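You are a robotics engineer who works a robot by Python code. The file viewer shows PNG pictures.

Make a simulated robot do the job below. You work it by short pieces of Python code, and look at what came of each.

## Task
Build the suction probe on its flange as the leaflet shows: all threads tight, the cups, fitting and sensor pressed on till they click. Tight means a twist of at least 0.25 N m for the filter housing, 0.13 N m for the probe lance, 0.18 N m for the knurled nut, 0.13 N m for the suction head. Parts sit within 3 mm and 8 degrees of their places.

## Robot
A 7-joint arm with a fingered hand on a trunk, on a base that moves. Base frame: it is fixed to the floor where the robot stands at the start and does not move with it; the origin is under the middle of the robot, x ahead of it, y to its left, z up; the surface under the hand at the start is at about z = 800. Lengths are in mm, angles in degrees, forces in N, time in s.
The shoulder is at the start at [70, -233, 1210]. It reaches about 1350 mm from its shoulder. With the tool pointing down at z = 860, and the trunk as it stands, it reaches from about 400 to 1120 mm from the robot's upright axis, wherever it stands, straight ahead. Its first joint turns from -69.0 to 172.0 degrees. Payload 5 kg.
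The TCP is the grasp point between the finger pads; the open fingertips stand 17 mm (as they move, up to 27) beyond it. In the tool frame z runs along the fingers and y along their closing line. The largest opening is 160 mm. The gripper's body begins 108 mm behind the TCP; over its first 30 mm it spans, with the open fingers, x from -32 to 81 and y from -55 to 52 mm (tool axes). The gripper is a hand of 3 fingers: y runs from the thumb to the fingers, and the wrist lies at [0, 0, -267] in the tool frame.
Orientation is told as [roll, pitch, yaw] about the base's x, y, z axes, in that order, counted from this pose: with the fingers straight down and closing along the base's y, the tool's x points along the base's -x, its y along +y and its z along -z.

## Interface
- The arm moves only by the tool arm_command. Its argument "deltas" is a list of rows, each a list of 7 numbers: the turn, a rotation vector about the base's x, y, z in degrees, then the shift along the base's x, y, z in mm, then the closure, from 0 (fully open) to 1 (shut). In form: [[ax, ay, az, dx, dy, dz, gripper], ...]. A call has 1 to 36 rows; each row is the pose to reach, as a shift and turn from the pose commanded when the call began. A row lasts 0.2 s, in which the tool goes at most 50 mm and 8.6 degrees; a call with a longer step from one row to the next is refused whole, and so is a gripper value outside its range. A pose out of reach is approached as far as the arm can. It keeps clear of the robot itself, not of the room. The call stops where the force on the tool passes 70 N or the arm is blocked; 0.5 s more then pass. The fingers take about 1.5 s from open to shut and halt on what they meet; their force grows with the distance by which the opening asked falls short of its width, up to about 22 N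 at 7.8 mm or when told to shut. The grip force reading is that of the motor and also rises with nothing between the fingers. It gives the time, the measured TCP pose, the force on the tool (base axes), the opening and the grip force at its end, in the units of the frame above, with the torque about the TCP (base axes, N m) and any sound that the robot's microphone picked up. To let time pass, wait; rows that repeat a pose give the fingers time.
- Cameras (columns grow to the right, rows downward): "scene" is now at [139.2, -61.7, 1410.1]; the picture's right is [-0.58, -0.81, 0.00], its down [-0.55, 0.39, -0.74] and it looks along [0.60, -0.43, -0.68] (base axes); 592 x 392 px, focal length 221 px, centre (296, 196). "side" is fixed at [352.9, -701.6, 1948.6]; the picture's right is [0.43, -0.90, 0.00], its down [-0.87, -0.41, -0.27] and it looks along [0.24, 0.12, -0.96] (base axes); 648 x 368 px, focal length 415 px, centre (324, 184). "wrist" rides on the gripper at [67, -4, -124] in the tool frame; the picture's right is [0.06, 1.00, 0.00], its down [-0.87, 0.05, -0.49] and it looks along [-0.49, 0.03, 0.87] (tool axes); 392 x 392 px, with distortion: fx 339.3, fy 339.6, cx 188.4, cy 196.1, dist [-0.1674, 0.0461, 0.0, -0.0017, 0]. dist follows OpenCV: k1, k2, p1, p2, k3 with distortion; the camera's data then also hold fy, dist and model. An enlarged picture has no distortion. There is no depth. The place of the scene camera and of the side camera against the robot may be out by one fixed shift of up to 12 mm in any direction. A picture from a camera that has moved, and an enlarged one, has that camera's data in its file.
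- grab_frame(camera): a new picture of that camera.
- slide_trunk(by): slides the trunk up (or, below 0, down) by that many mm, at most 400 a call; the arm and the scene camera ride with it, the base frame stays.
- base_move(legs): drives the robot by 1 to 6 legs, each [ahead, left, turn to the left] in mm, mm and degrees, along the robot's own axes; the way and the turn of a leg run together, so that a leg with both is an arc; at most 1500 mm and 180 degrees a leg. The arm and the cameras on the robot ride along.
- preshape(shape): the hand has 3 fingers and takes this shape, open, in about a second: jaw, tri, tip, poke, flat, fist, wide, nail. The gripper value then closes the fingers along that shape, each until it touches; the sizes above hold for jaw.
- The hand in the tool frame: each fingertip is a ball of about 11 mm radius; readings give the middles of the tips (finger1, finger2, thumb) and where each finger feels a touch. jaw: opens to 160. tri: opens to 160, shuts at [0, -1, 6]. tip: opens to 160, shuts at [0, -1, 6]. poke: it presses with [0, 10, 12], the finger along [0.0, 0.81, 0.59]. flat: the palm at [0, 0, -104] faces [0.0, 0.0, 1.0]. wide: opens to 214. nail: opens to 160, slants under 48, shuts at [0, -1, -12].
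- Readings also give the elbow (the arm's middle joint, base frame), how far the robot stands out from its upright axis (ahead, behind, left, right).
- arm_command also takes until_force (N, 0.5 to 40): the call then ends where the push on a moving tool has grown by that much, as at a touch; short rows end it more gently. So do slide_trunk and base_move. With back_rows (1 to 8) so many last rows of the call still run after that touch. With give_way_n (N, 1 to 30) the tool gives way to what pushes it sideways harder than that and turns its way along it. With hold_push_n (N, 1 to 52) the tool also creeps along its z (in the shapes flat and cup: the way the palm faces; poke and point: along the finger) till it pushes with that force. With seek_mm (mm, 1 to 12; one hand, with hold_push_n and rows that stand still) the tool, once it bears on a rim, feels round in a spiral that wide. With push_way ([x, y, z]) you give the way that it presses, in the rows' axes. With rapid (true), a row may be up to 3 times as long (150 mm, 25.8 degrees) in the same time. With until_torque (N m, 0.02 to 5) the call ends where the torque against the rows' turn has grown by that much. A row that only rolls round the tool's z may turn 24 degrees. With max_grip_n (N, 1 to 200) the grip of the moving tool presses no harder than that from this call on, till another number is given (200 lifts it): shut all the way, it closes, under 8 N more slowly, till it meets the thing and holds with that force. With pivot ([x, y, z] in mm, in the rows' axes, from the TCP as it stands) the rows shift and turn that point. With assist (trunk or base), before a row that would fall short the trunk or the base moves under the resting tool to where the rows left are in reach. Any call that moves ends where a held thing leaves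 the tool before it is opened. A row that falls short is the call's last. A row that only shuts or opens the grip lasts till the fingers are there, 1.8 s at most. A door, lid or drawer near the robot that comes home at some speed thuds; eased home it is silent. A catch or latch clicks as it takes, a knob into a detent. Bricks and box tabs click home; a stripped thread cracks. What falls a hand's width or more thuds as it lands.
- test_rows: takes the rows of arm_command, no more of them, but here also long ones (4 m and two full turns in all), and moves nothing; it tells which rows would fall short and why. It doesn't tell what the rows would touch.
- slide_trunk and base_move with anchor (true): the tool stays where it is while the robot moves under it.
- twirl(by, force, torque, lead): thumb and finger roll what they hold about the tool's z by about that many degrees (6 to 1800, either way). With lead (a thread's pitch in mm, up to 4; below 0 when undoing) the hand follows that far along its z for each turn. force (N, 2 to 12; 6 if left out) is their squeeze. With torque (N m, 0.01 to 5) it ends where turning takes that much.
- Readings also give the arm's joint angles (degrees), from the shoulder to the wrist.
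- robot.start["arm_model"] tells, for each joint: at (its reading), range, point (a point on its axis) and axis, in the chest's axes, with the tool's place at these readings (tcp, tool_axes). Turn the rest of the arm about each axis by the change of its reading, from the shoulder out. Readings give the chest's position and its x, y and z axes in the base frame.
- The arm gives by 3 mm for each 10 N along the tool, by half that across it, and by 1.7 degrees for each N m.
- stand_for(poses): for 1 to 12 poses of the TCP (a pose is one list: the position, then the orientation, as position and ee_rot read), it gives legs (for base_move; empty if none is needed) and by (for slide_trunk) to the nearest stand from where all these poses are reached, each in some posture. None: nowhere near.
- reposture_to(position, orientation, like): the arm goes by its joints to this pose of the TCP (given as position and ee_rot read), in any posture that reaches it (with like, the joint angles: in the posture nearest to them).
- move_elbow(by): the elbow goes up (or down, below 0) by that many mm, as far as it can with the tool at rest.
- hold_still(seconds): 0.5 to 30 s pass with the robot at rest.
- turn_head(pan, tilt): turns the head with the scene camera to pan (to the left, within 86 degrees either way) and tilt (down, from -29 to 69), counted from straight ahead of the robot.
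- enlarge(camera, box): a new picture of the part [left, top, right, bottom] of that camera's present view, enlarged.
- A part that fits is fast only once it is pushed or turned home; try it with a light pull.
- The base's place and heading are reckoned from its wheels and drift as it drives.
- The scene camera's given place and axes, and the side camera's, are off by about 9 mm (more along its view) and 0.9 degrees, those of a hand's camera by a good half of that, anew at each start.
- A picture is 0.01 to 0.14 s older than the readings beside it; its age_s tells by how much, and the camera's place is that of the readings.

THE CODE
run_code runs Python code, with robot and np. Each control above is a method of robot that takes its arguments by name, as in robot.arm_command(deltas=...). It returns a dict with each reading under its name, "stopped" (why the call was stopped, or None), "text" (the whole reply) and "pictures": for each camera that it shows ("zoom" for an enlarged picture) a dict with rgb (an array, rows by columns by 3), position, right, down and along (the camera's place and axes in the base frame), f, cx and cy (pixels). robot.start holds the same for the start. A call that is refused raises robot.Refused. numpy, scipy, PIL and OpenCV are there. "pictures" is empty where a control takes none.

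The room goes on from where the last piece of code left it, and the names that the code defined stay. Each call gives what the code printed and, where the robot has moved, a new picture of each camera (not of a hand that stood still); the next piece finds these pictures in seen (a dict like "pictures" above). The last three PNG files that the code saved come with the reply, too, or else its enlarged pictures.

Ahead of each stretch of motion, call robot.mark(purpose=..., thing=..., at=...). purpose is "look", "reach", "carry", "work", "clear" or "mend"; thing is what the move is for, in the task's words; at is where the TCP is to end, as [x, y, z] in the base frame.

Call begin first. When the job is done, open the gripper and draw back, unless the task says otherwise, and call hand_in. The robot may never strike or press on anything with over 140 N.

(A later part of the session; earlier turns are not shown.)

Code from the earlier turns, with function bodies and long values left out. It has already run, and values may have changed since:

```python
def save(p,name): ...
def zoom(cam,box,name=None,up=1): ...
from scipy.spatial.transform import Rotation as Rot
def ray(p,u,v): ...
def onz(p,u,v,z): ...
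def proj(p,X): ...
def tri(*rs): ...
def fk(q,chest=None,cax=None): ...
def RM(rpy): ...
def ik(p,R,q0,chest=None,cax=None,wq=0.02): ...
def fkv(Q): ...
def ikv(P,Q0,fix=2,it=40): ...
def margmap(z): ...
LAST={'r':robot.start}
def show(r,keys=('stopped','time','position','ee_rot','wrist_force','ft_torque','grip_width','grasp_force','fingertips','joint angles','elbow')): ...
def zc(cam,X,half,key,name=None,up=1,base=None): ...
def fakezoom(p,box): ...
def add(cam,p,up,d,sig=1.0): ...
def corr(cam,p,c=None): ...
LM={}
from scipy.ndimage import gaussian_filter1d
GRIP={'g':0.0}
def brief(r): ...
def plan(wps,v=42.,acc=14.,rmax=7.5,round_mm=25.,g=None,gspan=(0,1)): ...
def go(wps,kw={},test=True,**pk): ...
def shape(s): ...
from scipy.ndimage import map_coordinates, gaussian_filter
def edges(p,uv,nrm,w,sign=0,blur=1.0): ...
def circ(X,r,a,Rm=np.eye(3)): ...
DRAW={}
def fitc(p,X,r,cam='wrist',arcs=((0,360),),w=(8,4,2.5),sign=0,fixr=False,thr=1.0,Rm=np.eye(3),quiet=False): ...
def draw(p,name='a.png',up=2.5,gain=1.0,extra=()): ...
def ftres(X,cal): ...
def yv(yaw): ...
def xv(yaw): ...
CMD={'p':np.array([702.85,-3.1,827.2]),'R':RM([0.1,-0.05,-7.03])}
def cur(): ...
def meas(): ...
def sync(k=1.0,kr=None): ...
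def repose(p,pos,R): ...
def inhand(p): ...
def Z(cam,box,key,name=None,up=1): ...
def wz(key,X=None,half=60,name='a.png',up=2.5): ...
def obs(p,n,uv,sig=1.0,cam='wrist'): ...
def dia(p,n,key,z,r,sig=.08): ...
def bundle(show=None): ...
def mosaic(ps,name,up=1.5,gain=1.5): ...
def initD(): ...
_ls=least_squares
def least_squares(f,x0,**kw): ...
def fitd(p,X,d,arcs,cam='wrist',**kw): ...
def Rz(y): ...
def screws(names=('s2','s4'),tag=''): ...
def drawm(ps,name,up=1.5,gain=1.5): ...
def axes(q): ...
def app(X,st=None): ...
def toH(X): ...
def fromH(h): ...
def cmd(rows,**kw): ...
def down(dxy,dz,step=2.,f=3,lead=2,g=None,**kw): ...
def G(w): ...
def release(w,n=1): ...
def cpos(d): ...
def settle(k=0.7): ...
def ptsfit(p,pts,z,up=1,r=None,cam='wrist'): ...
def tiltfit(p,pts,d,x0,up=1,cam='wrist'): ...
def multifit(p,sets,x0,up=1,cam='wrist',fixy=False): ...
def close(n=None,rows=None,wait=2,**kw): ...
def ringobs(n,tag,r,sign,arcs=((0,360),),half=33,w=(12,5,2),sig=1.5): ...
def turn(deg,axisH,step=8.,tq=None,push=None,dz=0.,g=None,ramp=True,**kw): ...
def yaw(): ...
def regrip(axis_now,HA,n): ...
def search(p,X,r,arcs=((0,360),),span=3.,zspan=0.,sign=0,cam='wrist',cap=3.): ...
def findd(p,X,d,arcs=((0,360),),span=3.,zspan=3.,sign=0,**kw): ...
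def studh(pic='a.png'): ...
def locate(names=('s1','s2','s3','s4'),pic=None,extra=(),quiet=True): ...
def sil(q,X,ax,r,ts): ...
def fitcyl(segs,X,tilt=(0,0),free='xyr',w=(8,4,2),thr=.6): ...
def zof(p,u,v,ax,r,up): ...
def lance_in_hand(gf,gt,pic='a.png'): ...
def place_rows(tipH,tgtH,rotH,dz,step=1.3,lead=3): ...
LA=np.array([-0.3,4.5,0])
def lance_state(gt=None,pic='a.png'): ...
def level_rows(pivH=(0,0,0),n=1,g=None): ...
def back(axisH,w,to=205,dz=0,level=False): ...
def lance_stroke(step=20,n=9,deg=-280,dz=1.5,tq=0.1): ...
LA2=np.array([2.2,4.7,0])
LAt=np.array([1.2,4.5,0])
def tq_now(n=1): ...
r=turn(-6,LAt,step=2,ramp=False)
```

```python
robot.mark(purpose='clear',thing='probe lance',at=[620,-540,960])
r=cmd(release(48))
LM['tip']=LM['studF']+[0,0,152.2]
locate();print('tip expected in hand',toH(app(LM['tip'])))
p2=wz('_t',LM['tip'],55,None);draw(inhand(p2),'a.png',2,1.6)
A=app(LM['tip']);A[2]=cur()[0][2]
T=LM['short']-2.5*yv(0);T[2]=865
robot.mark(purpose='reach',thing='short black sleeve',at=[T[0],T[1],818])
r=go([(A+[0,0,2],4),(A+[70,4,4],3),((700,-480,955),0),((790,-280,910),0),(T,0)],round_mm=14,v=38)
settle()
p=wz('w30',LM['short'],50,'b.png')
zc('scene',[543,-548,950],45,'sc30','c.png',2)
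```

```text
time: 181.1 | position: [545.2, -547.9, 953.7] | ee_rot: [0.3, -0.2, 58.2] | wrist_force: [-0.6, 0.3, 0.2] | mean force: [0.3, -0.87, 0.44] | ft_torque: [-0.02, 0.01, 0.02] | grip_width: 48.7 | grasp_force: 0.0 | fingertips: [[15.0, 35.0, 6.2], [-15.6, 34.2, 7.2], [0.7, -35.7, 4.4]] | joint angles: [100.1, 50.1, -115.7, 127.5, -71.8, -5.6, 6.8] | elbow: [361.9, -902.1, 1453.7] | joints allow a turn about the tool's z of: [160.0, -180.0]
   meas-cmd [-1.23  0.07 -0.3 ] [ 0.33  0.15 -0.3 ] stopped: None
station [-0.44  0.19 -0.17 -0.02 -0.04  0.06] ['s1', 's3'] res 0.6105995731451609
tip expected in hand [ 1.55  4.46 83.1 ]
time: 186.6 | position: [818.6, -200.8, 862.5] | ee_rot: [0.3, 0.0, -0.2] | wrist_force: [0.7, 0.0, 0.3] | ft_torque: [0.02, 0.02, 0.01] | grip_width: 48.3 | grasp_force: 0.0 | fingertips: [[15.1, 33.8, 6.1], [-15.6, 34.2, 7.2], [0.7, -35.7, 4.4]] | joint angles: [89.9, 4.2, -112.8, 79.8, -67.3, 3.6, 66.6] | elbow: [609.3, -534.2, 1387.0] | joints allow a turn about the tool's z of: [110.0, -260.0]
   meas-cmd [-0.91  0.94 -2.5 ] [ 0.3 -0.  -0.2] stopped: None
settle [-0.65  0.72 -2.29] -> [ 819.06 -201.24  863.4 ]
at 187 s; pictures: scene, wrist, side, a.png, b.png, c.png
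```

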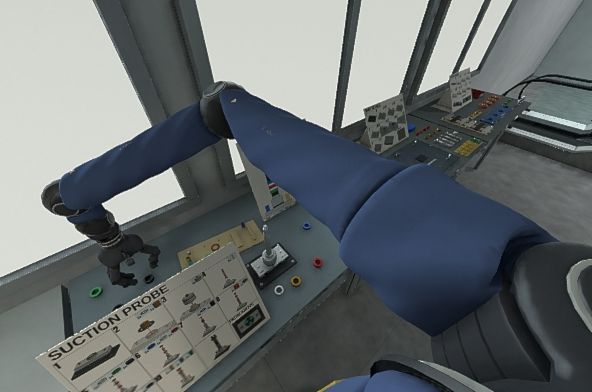

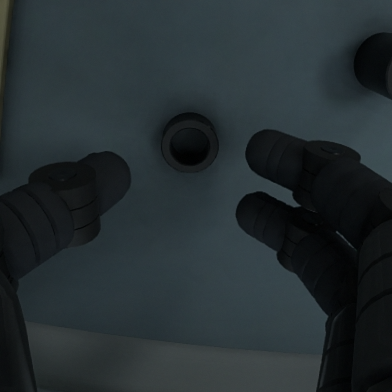

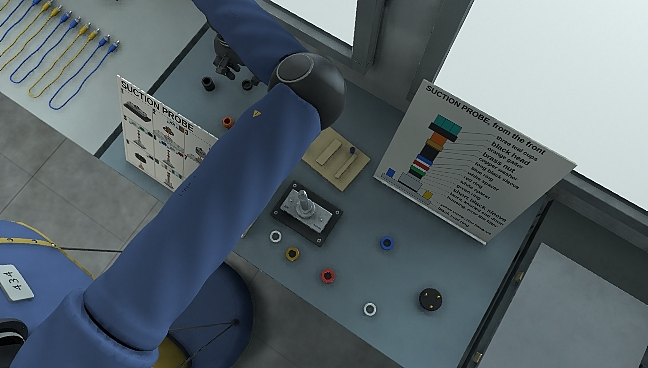

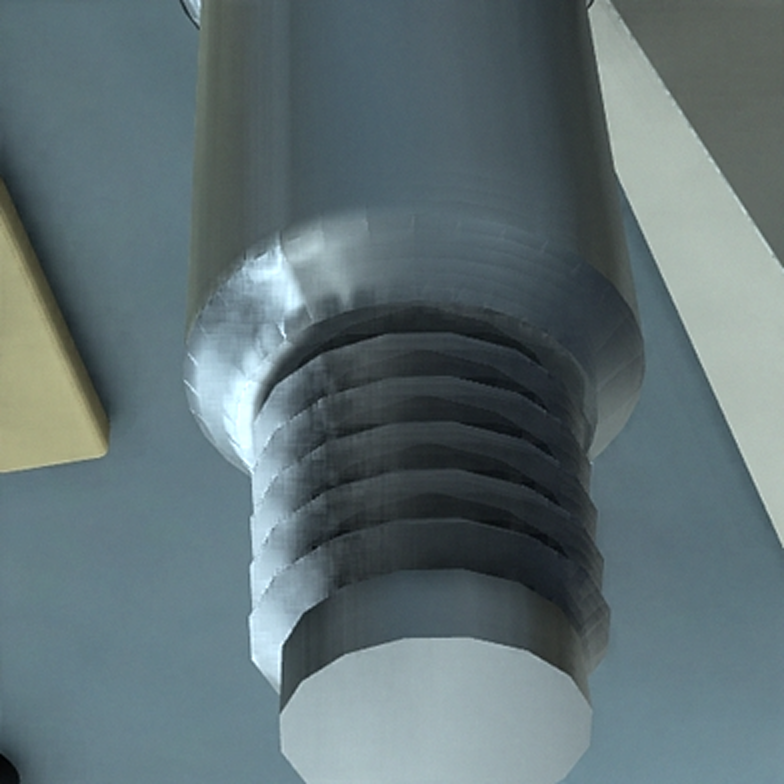

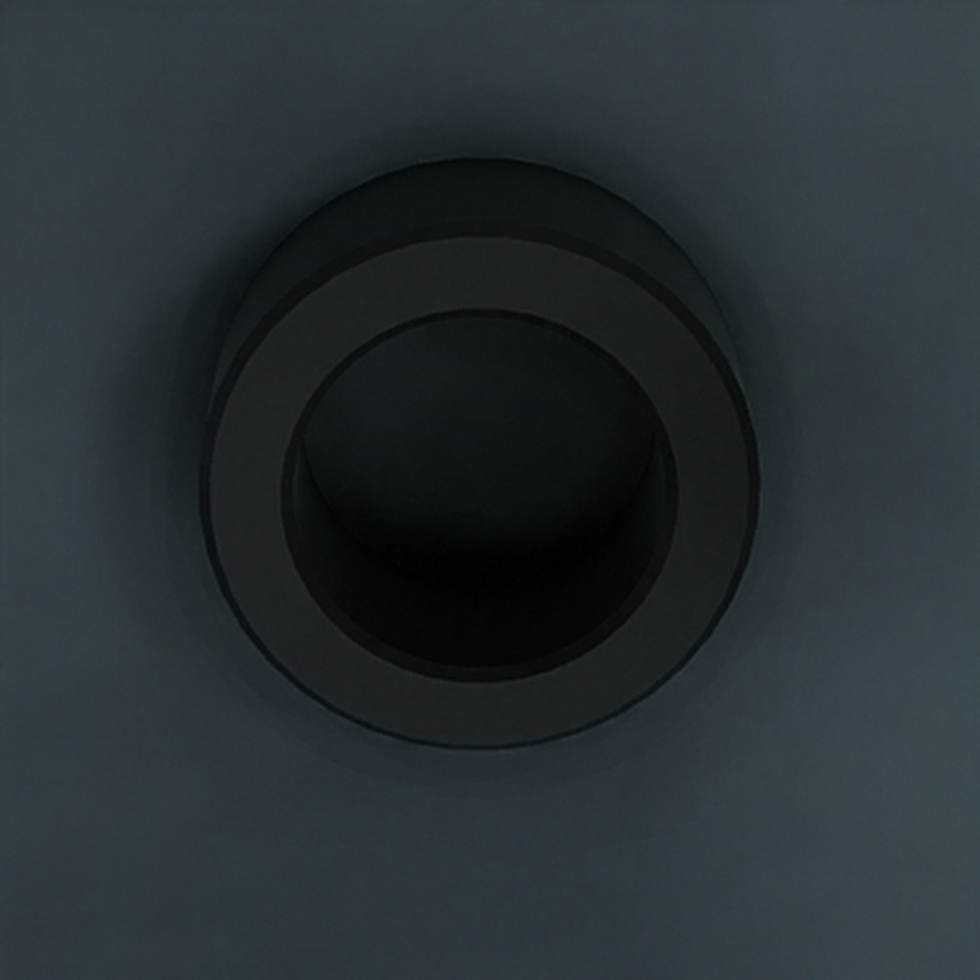

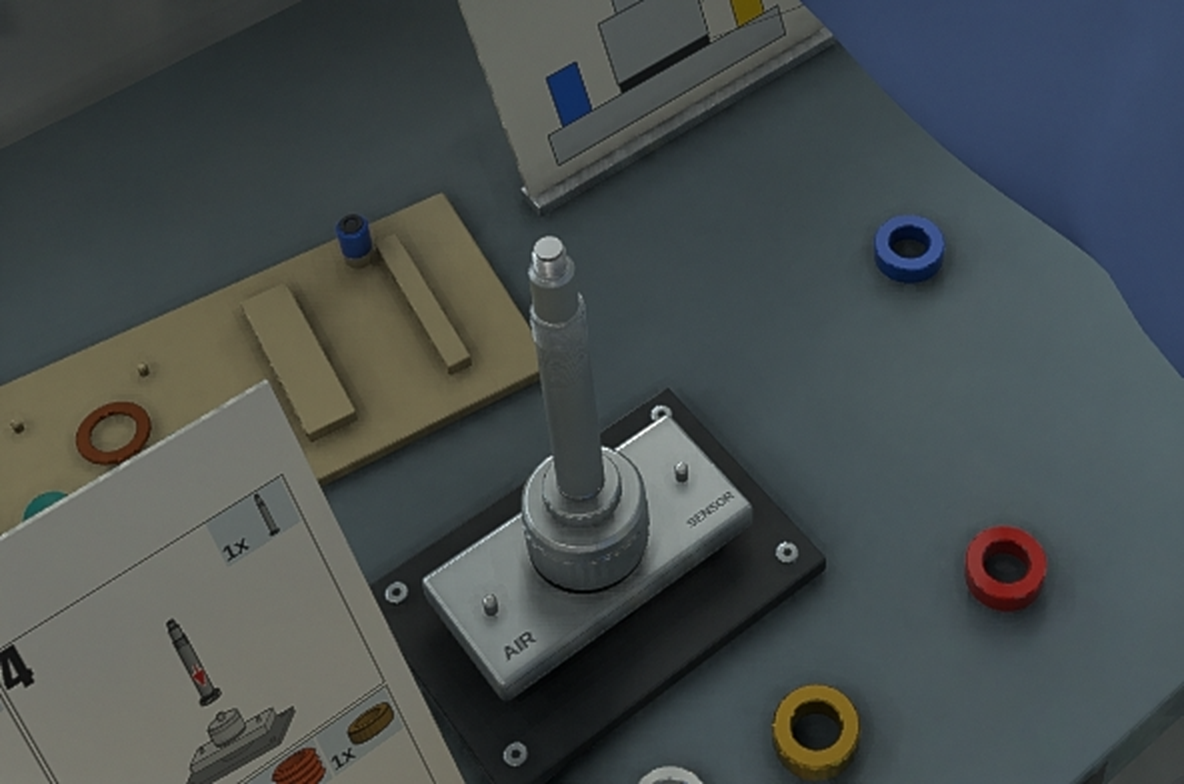

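```python
def ringfit(p,X,di,do,known=False,it=3,thr=.45,tilt=False,quiet=False):
    """top face of a ring: walks from the face's middle to its first edges"""
    q=corr('wrist',p);X=np.array(X,float);ri,ro=di/2,do/2;a=np.radians(np.arange(0,360,3.));im=gaussian_filter(p['rgb'].astype(float),(1.,1.,0));tl=np.zeros(2)
    RMx=lambda t:Rot.from_rotvec(np.radians([-t[1],t[0],0])).as_matrix()
    for k in range(it):
        mid=(ri+ro)/2;E=[]
        for r,s in ((ri,-1),(ro,1)):
            u0=proj(q,circ(X,mid,a,RMx(tl)));u1=proj(q,circ(X,r+s*(1.6 if k==0 else .7),a,RMx(tl)));t=np.linspace(0,1,140)
            U=u0[:,0,None]+(u1-u0)[:,0,None]*t-.5;V=u0[:,1,None]+(u1-u0)[:,1,None]*t-.5;L=np.linalg.norm(u1-u0,axis=1)/139
            pr=np.stack([map_coordinates(im[...,c],[V,U],order=1,mode='nearest') for c in range(3)],2)
            g=np.linalg.norm(np.gradient(gaussian_filter1d(pr,2.5,axis=1),axis=1),axis=2)/L[:,None]
            th=np.maximum(thr,.3*g.max(1));pk=(g[:,1:-1]>g[:,:-2])&(g[:,1:-1]>=g[:,2:])&(g[:,1:-1]>th[:,None]);ok=pk.any(1);j=pk.argmax(1)+1
            e=np.c_[U[np.arange(len(a)),j],V[np.arange(len(a)),j]]+.5;E.append(e[ok])
        rays=[np.array([ray(q,*uv)[1] for uv in e]) for e in E];o=q['position']
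        def f(x):
            c=X+[x[0],x[1],x[4] if known else 0];n=RMx(tl+(x[5:7] if tilt else 0))[:,2];out=[]
            for D,r in zip(rays,(ri+(0 if known else x[2]),ro+(0 if known else x[3]))):
                P=o+D*(((c-o)@n)/(D@n))[:,None];out.append(np.linalg.norm(P-c,axis=1)-r)
            return np.r_[np.concatenate(out),1e-3*x]
        s=_ls(f,np.zeros(7),loss='cauchy',f_scale=.25 if k==0 else .06);x=s.x
        X=X+[x[0],x[1],x[4] if known else 0]
        if not known: ri+=x[2];ro+=x[3]
        if tilt: tl=tl+x[5:7]
    aa=np.radians(np.arange(0,360,6.))
    DRAW.setdefault(id(p),[]).extend([(proj(q,circ(X,r,aa,RMx(tl))),e) for r,e in zip((ri,ro),E)])
    good=np.mean(np.abs(s.fun[:-7])<.12)*len(s.fun[:-7])/240
    if not quiet: print('ring',X,'di %.2f do %.2f'%(2*ri,2*ro),'tilt',tl,'good %.2f'%good)
    return X,2*ri,2*ro,good,tl
def ring_on_table(n,di,do,z=None,tag='',pic='a.png',half=50):
    p=wz(n+tag,LM[n],half,None);X=LM[n].copy()
    if z: X[2]=z
    X=search(p,X,di/2,span=4.,cap=1.5)
    X,di,do,good,_=ringfit(p,X,di,do)
    return p,X,di,do
p,X,di,do=ring_on_table('short',22.4,30.6)
for h in (12,14,16): fitc(p,X-[0,0,h],do/2+.7,arcs=((140,220),),w=(10,4,2),fixr=True,sign=1,thr=.3)
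draw(p,'a.png',2.5,3)
```

```text
ring [ 819.76 -199.75  813.76] di 22.43 do 30.39 tilt [0. 0.] good 1.00
circle [ 819.42 -199.81  801.76] d=31.79 n 27 med res 0.02
circle [ 819.96 -199.75  799.76] d=31.79 n 27 med res 0.03
circle [ 820.49 -199.69  797.76] d=31.79 n 27 med res 0.23
at 187 s; pictures: a.png
```

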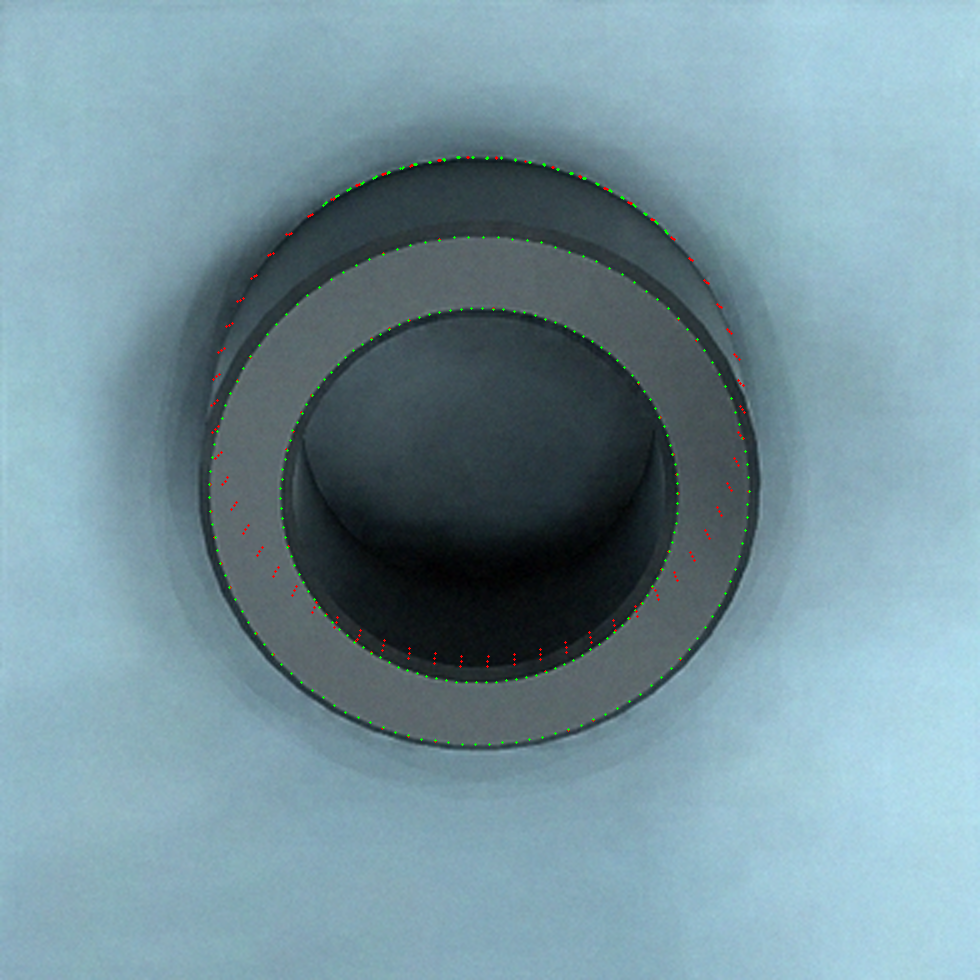

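```python
RING={'short':dict(di=22.43,do=30.39,od=31.8,h=14.)}
def cpos(d): return float(np.interp(d,[15,20,25,32,36,52,63],[5.5,4.6,4.15,3.0,2.6,1.6,1.3]))
def pick_ring(n,X,z,yw,thing,force=8):
    od=RING[n]['od'];T=X-cpos(od)*yv(yw);T[2]=z
    robot.mark(purpose='reach',thing=thing,at=T.tolist())
    r=close(force,plan([(T,yw)],v=16,acc=7,g=G(od+7)),wait=3)
    return r
def ring_in_hand(n,guess,pic='a.png',tilt=True,gain=2.5):
    p=wz('_r',fromH(guess),62,None);h=inhand(p);R_=RING[n]
    X=search(h,guess,R_['di']/2,span=3.,zspan=2,cap=1.5)
    X,_,_,good,tl=ringfit(h,X,R_['di'],R_['do'],known=True,tilt=tilt)
    if pic: draw(h,pic,2.5,gain)
    return X,tl,h
r=pick_ring('short',X,819.3,0,'short black sleeve')
Xr,tl,h=ring_in_hand('short',np.array([0,3,-5.5]))
```

```text
time: 189.4 | position: [819.5, -202.9, 819.6] | ee_rot: [0.3, 0.0, -0.2] | wrist_force: [0.1, 0.1, 0.0] | mean force: [0.08, -0.27, 0.32] | ft_torque: [0.0, 0.04, 0.02] | grip_width: 22.0 | grasp_force: 8.3 | fingertips: [[14.6, 22.1, 5.9], [-15.4, 22.5, 6.8], [0.5, -21.2, 4.8]] | touch: [[10.1, 15.3, 5.7], [-10.4, 15.0, 5.5], [-0.4, -12.4, 5.2]] | joint angles: [86.9, 3.6, -113.9, 77.2, -65.5, 2.0, 64.9] | elbow: [607.9, -529.4, 1354.4] | joints allow a turn about the tool's z of: [110.0, -250.0]
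   meas-cmd [-0.26 -0.12  0.3 ] [ 0.3 -0.  -0.2] stopped: None
ring [-0.66  3.23 -5.73] di 22.43 do 30.39 tilt [0.23 1.43] good 0.81
at 189 s; pictures: scene, wrist, side, a.png
```

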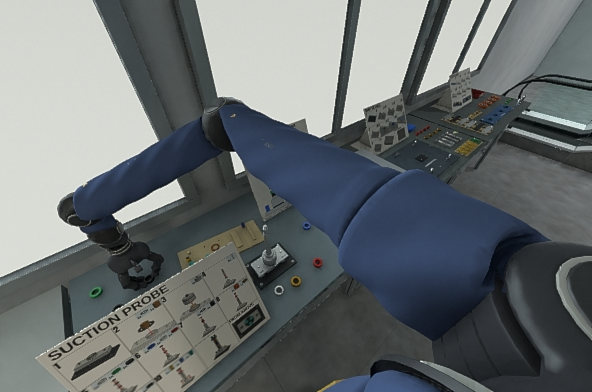

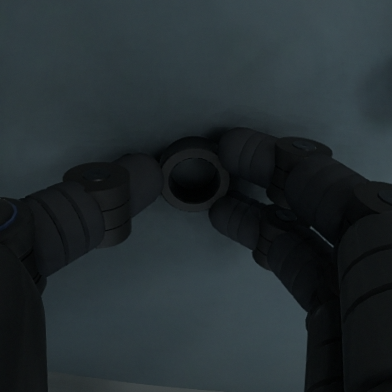

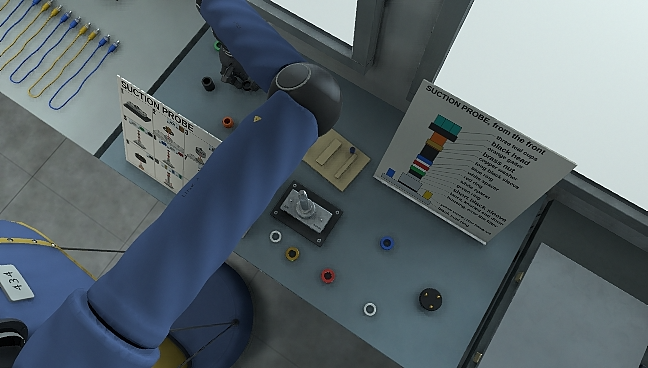

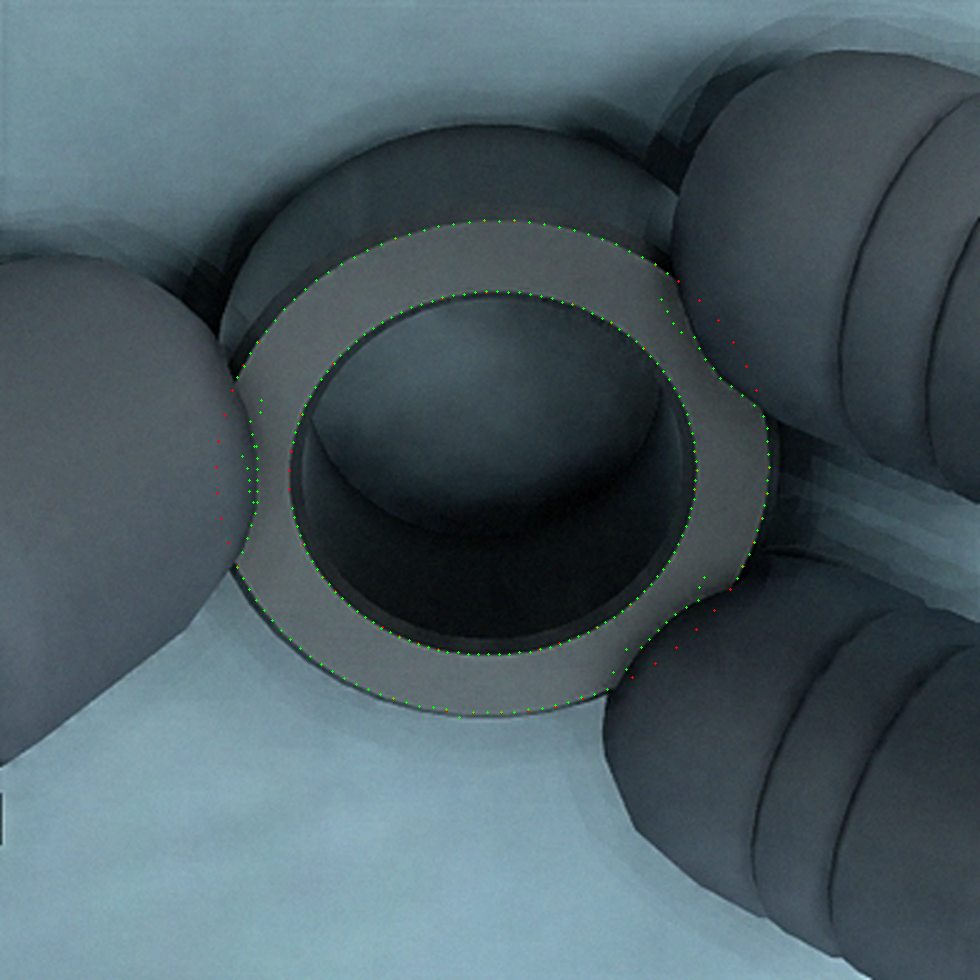

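```python
def over_tip(Xr,h,yw,gap):
    T=LM['tip']-Rz(yw)@np.array([Xr[0],Xr[1],0]);T[2]=LM['tip'][2]+gap-Xr[2]+h;return T
T=over_tip(Xr,14,0,3)
robot.mark(purpose='carry',thing='short black sleeve',at=[T[0],T[1],942])
r=go([(cur()[0]+[0,-5,70],0),((750,-400,1030),0),((650,-535,1085),0),(T+[0,0,30],0),(T,0)],round_mm=14,v=42)
settle();locate()
Xr,tl,h=ring_in_hand('short',Xr)
print('tip by screws',toH(app(LM['tip'])))
```

```text
time: 193.3 | position: [546.7, -548.5, 1060.3] | ee_rot: [0.3, 0.0, -0.2] | wrist_force: [-1.0, 0.2, -0.3] | ft_torque: [0.04, -0.04, -0.02] | grip_width: 22.0 | grasp_force: 8.0 | fingertips: [[14.6, 22.1, 5.9], [-15.4, 22.5, 6.8], [0.5, -21.2, 4.8]] | touch: [[10.0, 15.3, 5.9], [-9.7, 15.5, 6.9], [-0.3, -11.4, 5.4]] | joint angles: [116.4, 49.2, -121.1, 131.2, -71.0, 5.8, 68.5] | elbow: [336.7, -892.5, 1559.5] | joints allow a turn about the tool's z of: [100.0, -240.0]
   meas-cmd [ 2.07 -0.79  0.2 ] [ 0.3 -0.  -0.2] stopped: None
settle [ 2.72 -1.09  0.87] -> [ 546.54 -548.47 1060.71]
station [ 0.42  0.79  0.11 -0.04 -0.03  0.1 ] ['s2', 's3', 's4'] res 1.0033297089909563
ring [-0.43  3.14 -5.72] di 22.43 do 30.39 tilt [0.38 1.2 ] good 0.49
tip by screws [ -3.4    3.58 -23.68]
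at 193 s; pictures: scene, wrist, side, a.png
```

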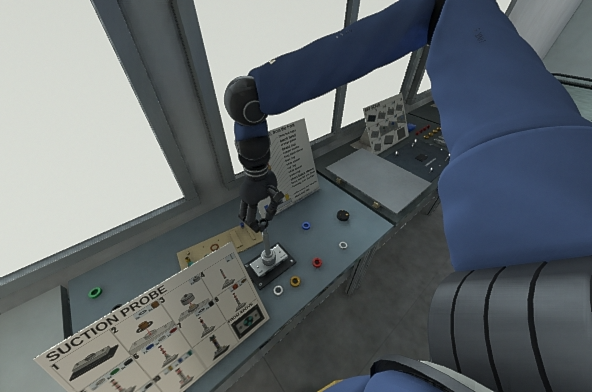

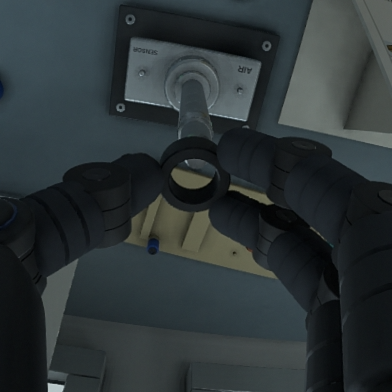

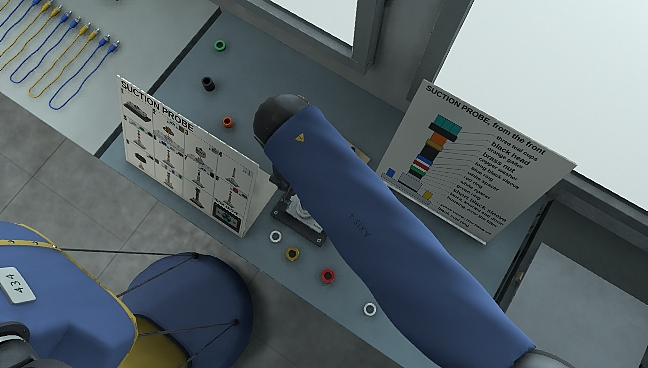

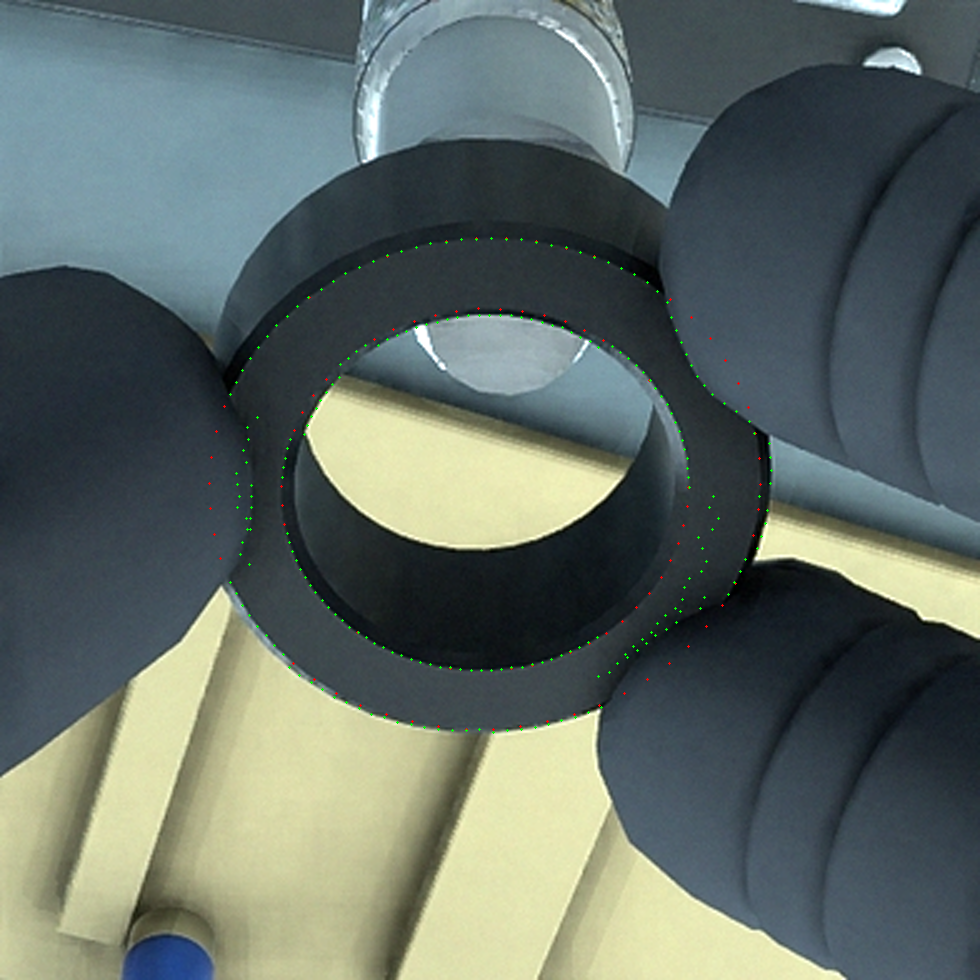

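```python
ht=toH(app(LM['tip']))
ptsfit(h,[(450,372),(480,391),(510,395),(545,386),(570,366)],ht[2],2.5,r=4.95)
def tip_in_hand(pic='b.png',g=None,span=2.5):
    g=toH(app(LM['tip'])) if g is None else g
    p=wz('_t',fromH(g),36,None);h=inhand(p)
    X=search(h,g,4.955,span=span,zspan=0,cap=2.);X,r_,uv=fitc(h,X,4.955,w=(3,2),thr=.3,quiet=True)
    o=corr('wrist',h)['position'];Xd=o+(X-o)*(4.955/r_)
    print('tip: screws',g,'circle at that z',X,'by its size',Xd)
    if pic: draw(h,pic,2,1.6)
    return X,Xd
d=fromH(ht-Xr)-cur()[0]
r=go([(cur()[0]+[d[0],d[1],-4],0),(cur()[0]+[d[0],d[1],-14],0)],v=6,acc=3,round_mm=1.5)
locate();Xr,tl,h=ring_in_hand('short',Xr);Xt,Xd=tip_in_hand()
```

```text
ptsfit [-3.37  4.53] d=9.90 [-0.06  0.03  0.03  0.01 -0.05]
time: 194.3 | position: [543.1, -549.2, 1045.8] | ee_rot: [0.3, 0.1, -0.2] | wrist_force: [0.5, 0.0, -0.1] | ft_torque: [0.02, -0.01, 0.04] | grip_width: 22.0 | grasp_force: 8.3 | fingertips: [[14.6, 22.1, 5.9], [-15.4, 22.5, 6.8], [0.5, -21.2, 4.8]] | touch: [[9.6, 14.7, 5.9], [-9.7, 14.9, 5.8], [0.2, -12.6, 4.4]] | joint angles: [115.0, 49.3, -121.4, 131.3, -70.5, 4.2, 68.5] | elbow: [339.8, -892.8, 1550.1] | joints allow a turn about the tool's z of: [100.0, -240.0]
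   meas-cmd [-0.46 -1.17 -0.91] [ 0.3  0.1 -0.2] stopped: None
station [-0.12 -0.05 -0.93  0.01 -0.06  0.1 ] ['s2', 's3', 's4'] res 1.1461249955471733
ring [-0.42  3.13 -5.78] di 22.43 do 30.39 tilt [0.37 1.28] good 0.56
tip: screws [  0.91   3.84 -10.12] circle at that z [  0.99   4.79 -10.12] by its size [  0.98   4.79 -10.09]
at 194 s; pictures: scene, wrist, side, a.png, b.png
```

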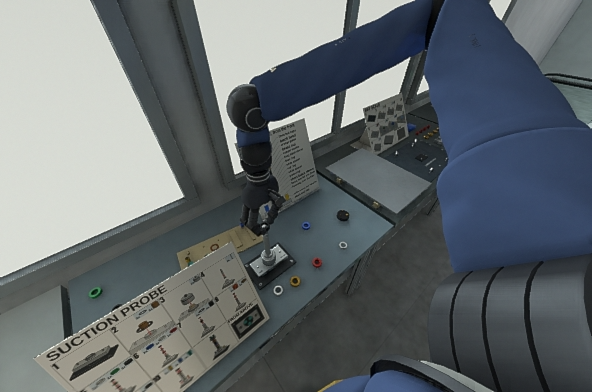

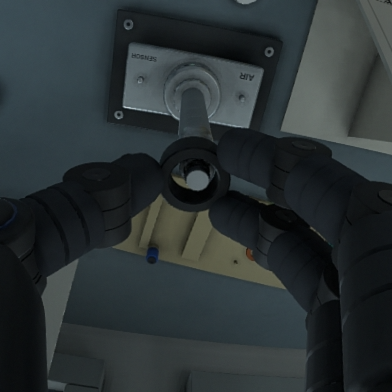

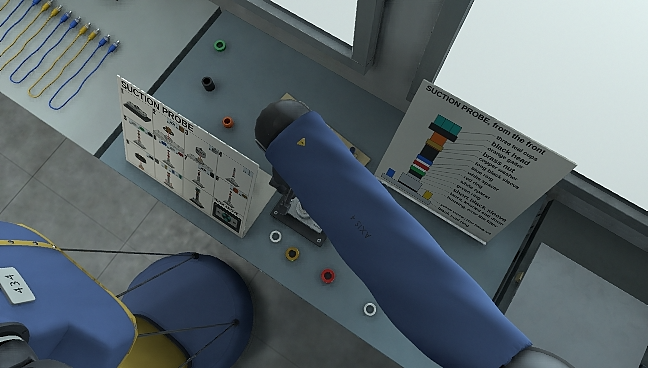

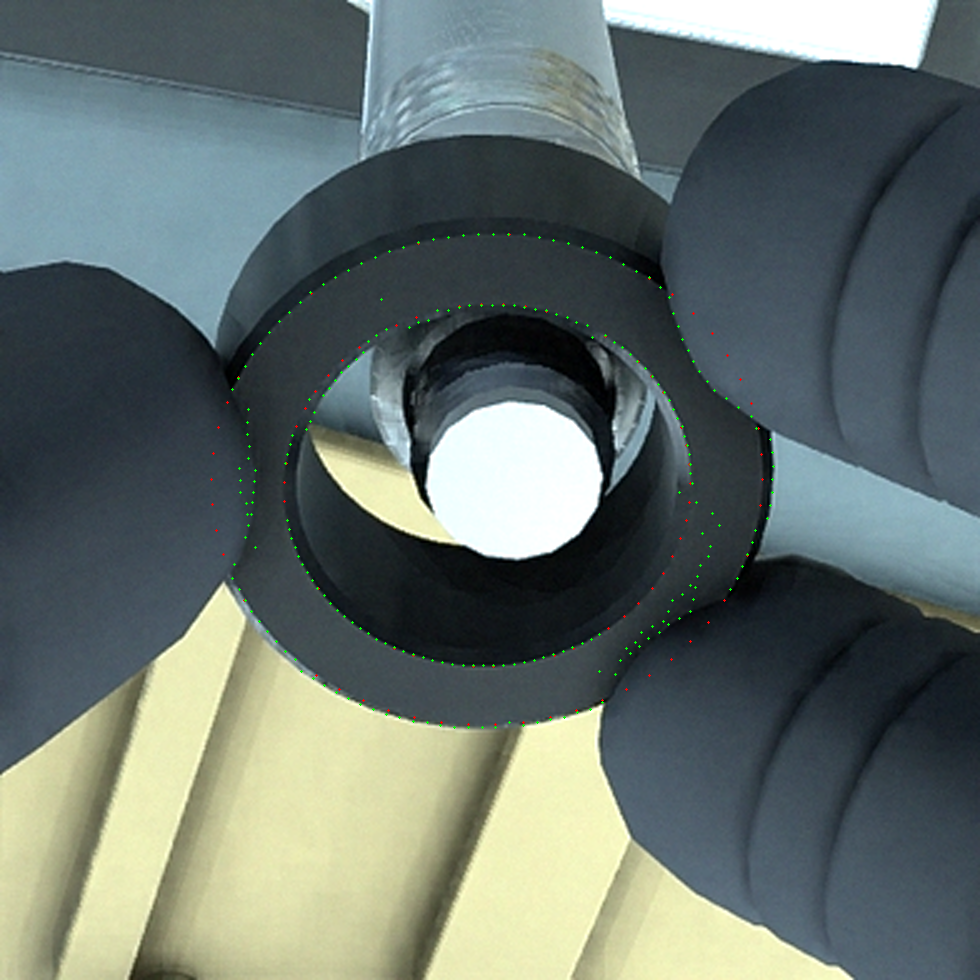

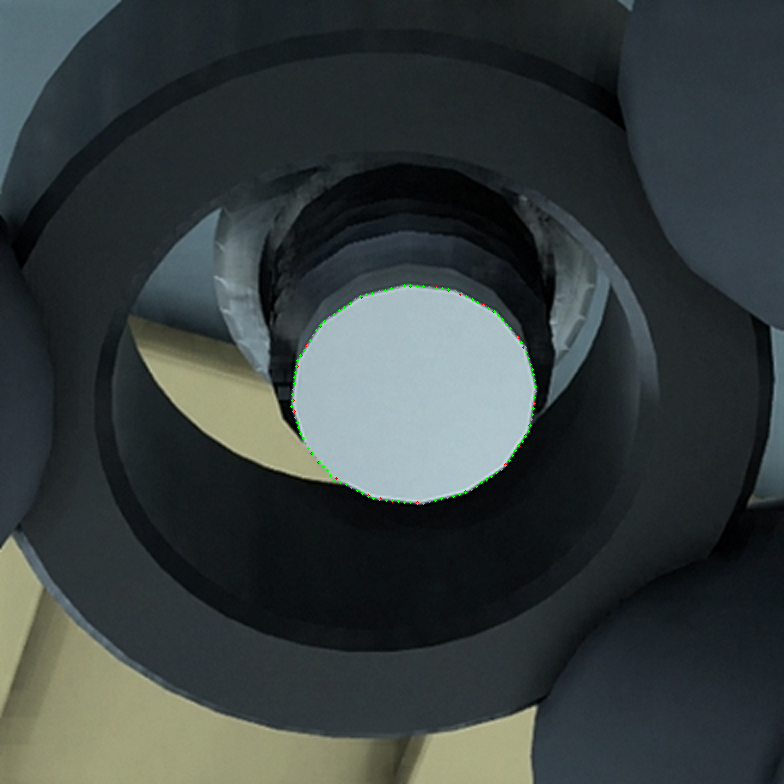

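```python
CMD['R']=RM([0.3,0.05,-0.2])
def ring_axis(Xr,tl,dz): return Xr+np.array([np.radians(tl[0])*dz,np.radians(tl[1])*dz,dz])
tgt=ring_axis(Xr,tl,-8)
d=fromH(Xt-tgt)-cur()[0]
r=go([(cur()[0]+[d[0],d[1],-3],0),(cur()[0]+[d[0],d[1],-21],0)],v=6,acc=3,round_mm=1.5,kw=dict(until_force=3))
locate();Xr,tl,h=ring_in_hand('short',Xr);Xt,Xd=tip_in_hand()
```

```text
time: 195.7 | position: [542.9, -545.4, 1027.5] | ee_rot: [0.0, -0.2, -0.1] | wrist_force: [-0.1, -0.4, -1.2] | ft_torque: [0.01, 0.02, 0.0] | grip_width: 22.0 | grasp_force: 8.2 | fingertips: [[14.6, 22.1, 5.9], [-15.4, 22.5, 6.8], [0.5, -21.2, 4.8]] | touch: [[10.6, 14.9, 6.5], [-9.6, 15.4, 6.3], [-0.3, -11.3, 5.2]] | joint angles: [112.9, 48.8, -121.8, 131.1, -69.8, 1.7, 68.7] | elbow: [348.3, -892.1, 1538.0] | joints allow a turn about the tool's z of: [100.0, -240.0]
   meas-cmd [-2.14  0.82  1.79] [-0.  -0.2 -0.1] stopped: None
station [-0.64 -0.02 -1.33  0.   -0.08  0.07] ['s2', 's3', 's4'] res 1.4124217108614328
ring [-0.35  3.14 -5.92] di 22.43 do 30.39 tilt [0.25 1.24] good 0.46
tip: screws [-0.45  2.61 10.51] circle at that z [ 0.83  2.58 10.51] by its size [ 0.87  2.59 10.44]
at 196 s; pictures: scene, wrist, side, a.png, b.png
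```

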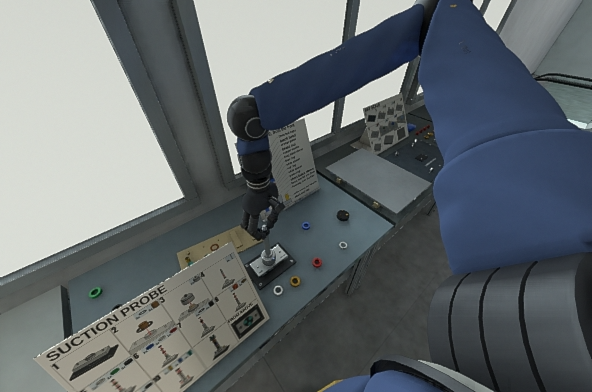

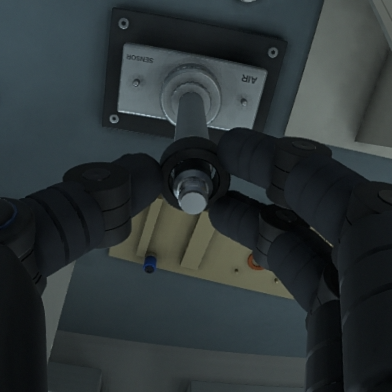

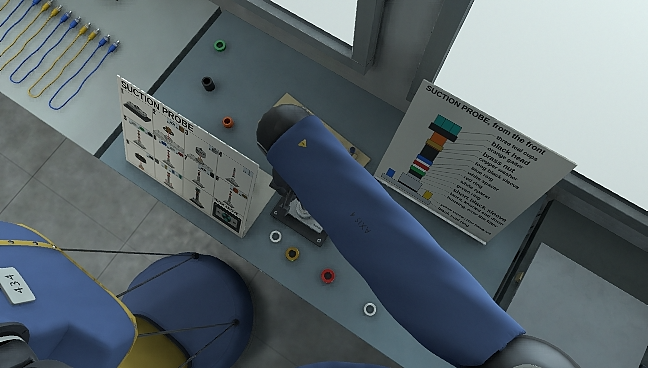

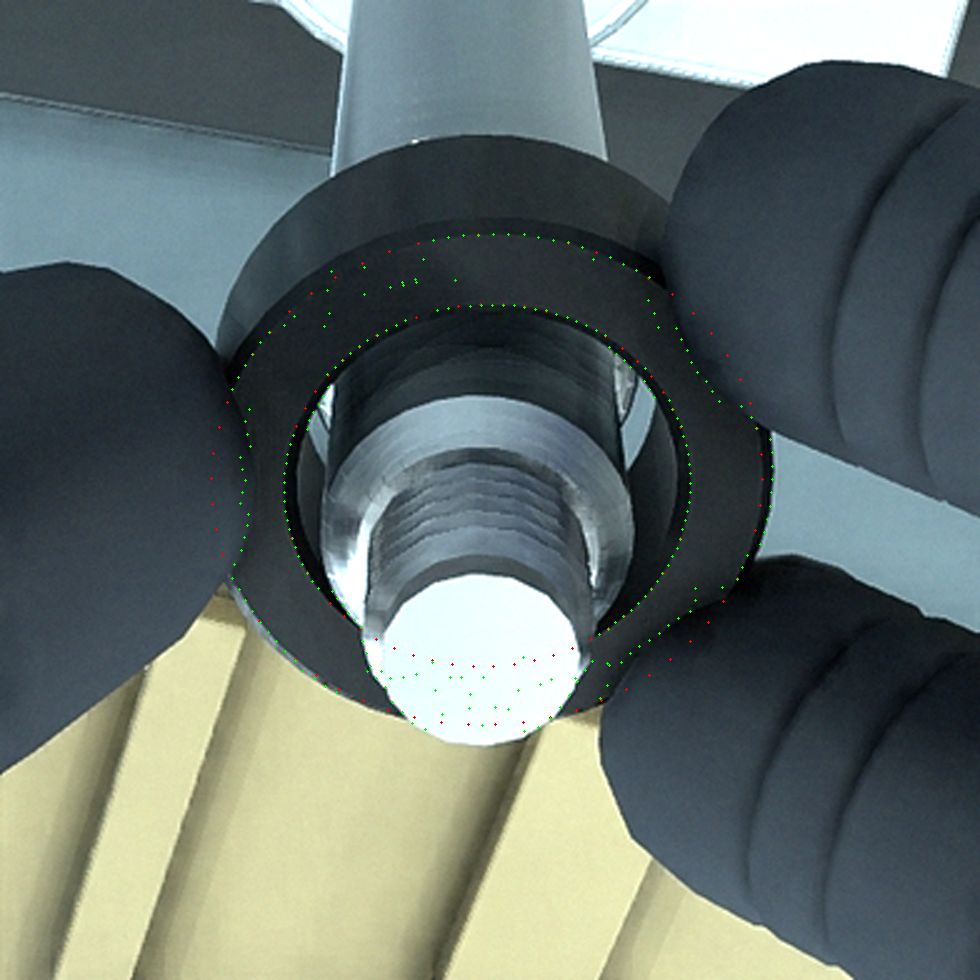

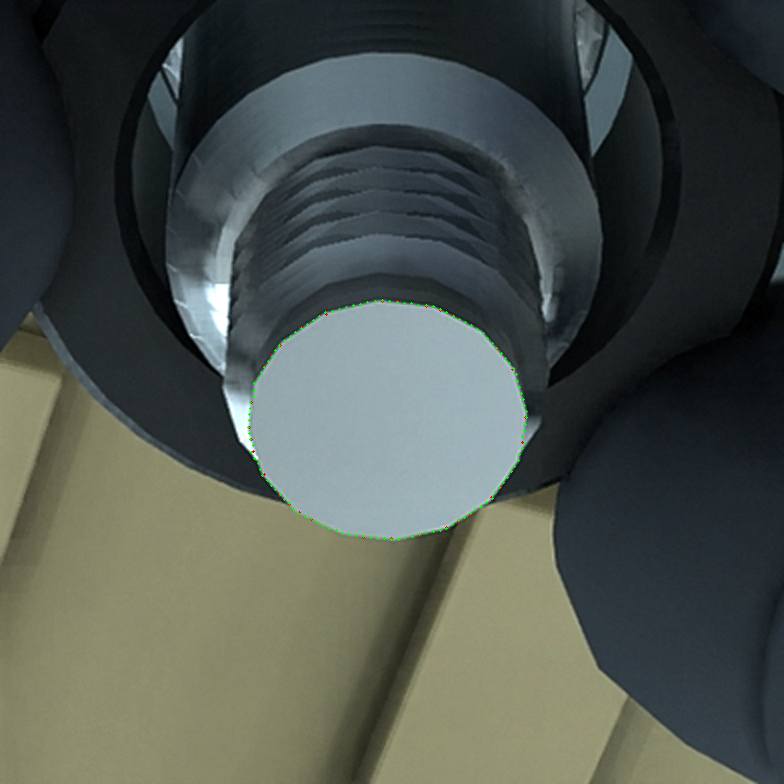

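```python
def slide_rows(d,total,slow=9,s1=1.5,s2=5.):
    zs=list(np.arange(s1,min(slow,total)+.01,s1));z=zs[-1];st=s1
    while z<total-.01:
        st=min(s2,st+1.2);z=min(total,z+st);zs.append(z)
    return [[0,0,0,d[0]*min(1,(i+1)/1.5),d[1]*min(1,(i+1)/1.5),-z,GRIP['g']] for i,z in enumerate(zs)]
def axis_at(Xt,z): return Xt+np.array([0.0065,0.002,1])*(z-Xt[2])
rb=ring_axis(Xr,tl,-12)
d=fromH(axis_at(Xt,rb[2])-rb)-cur()[0];print(d)
r=cmd(slide_rows(d,96-Xt[2]),until_force=3)
p=wz('w31',cur()[0],100)
```

```text
[ 1.05 -0.35  0.  ]
time: 198.4 | position: [544.3, -547.0, 1002.1] | ee_rot: [0.0, -0.2, -0.1] | wrist_force: [-4.0, -0.2, -1.2] | ft_torque: [0.03, 0.04, 0.05] | grip_width: 21.8 | grasp_force: 8.0 | fingertips: [[14.6, 22.1, 5.9], [-15.4, 22.5, 6.8], [0.5, -21.2, 4.8]] | touch: [[10.5, 15.0, 5.4], [-9.9, 15.0, 5.8], [0.0, -11.8, 5.1]] | joint angles: [110.6, 48.3, -122.9, 129.9, -68.4, -0.7, 67.8] | elbow: [358.6, -890.5, 1523.9] | joints allow a turn about the tool's z of: [100.0, -240.0] | stopped in row 11: the force on the tool changed by as much as was asked; the commanded pose now lies on the row's line, as far along as the tool got
   meas-cmd [-1.78 -0.43 61.87] [-0.  -0.2 -0.1] stopped: stopped in row 11: the force on the tool changed by as much as was asked; the commanded pose now lies on the row's line, as far along as the tool got
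at 198 s; pictures: scene, wrist, side, a.png
```

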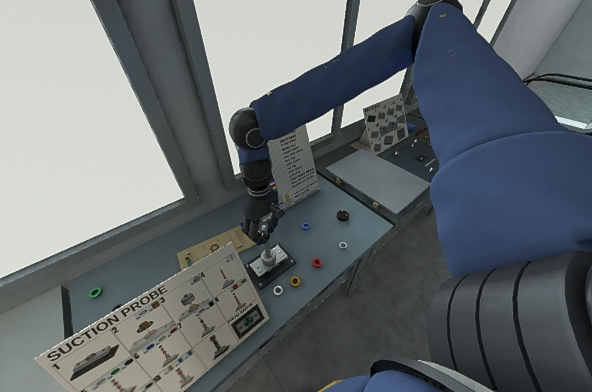

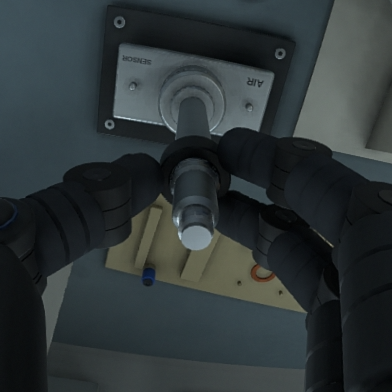

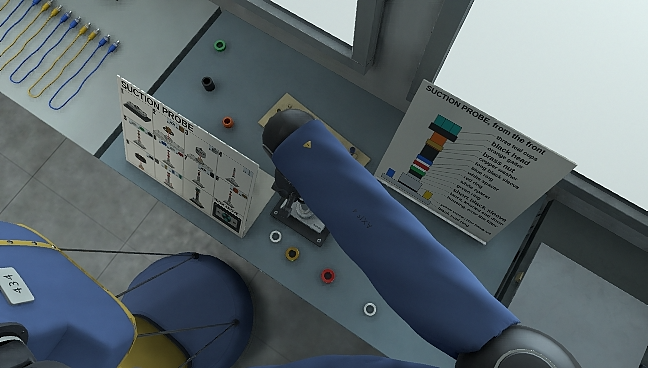

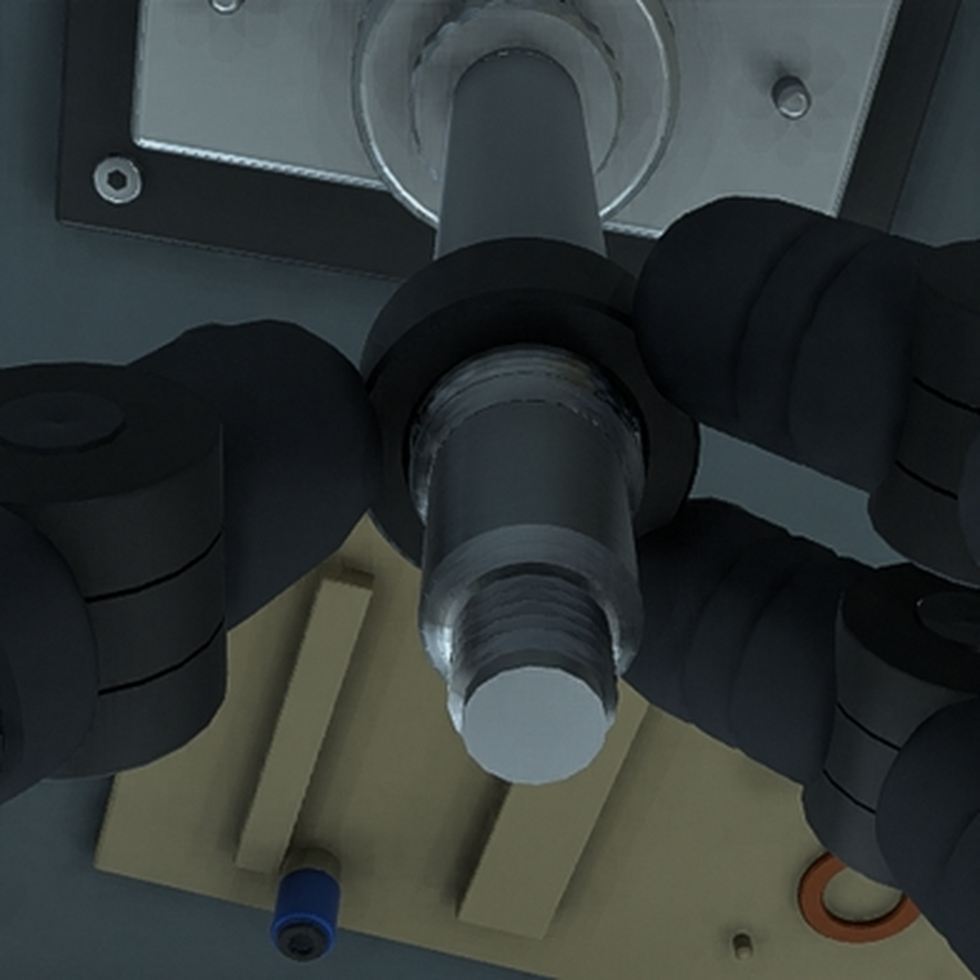

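```python
locate();Xt,Xd=tip_in_hand(pic=None)
r=cmd(slide_rows([-1.0,0.2],95-Xd[2],slow=0.1+2,s1=2),until_force=8)
locate();print(toH(app(LM['tip'])))
p=wz('w32',cur()[0],100)
```

```text
station [-0.93  0.06 -0.46 -0.01 -0.09  0.06] ['s2', 's3', 's4'] res 1.2456353772503614
tip: screws [-2.04  3.21 34.83] circle at that z [-0.55  3.19 34.83] by its size [-0.7   3.17 35.04]
time: 201.4 | position: [544.1, -547.6, 943.1] | ee_rot: [0.0, -0.2, -0.1] | wrist_force: [0.5, 0.5, 0.6] | ft_torque: [0.02, 0.01, -0.03] | grip_width: 21.8 | grasp_force: 7.9 | fingertips: [[14.6, 22.1, 5.9], [-15.1, 20.6, 6.4], [-0.5, -22.0, 4.2]] | touch: [[10.4, 14.3, 5.5], [-9.9, 14.1, 6.3], [0.0, -11.4, 5.3]] | joint angles: [105.0, 47.4, -124.7, 127.7, -65.3, -6.3, 66.2] | elbow: [373.2, -889.1, 1487.4] | joints allow a turn about the tool's z of: [100.0, -240.0]
   meas-cmd [-0.98 -1.23  0.96] [-0.  -0.2 -0.1] stopped: None
station [-0.79  0.98 -1.47 -0.04 -0.1   0.08] ['s2', 's3', 's4'] res 1.4759450475661045
[-1.33  2.83 93.42]
at 201 s; pictures: scene, wrist, side, a.png
```

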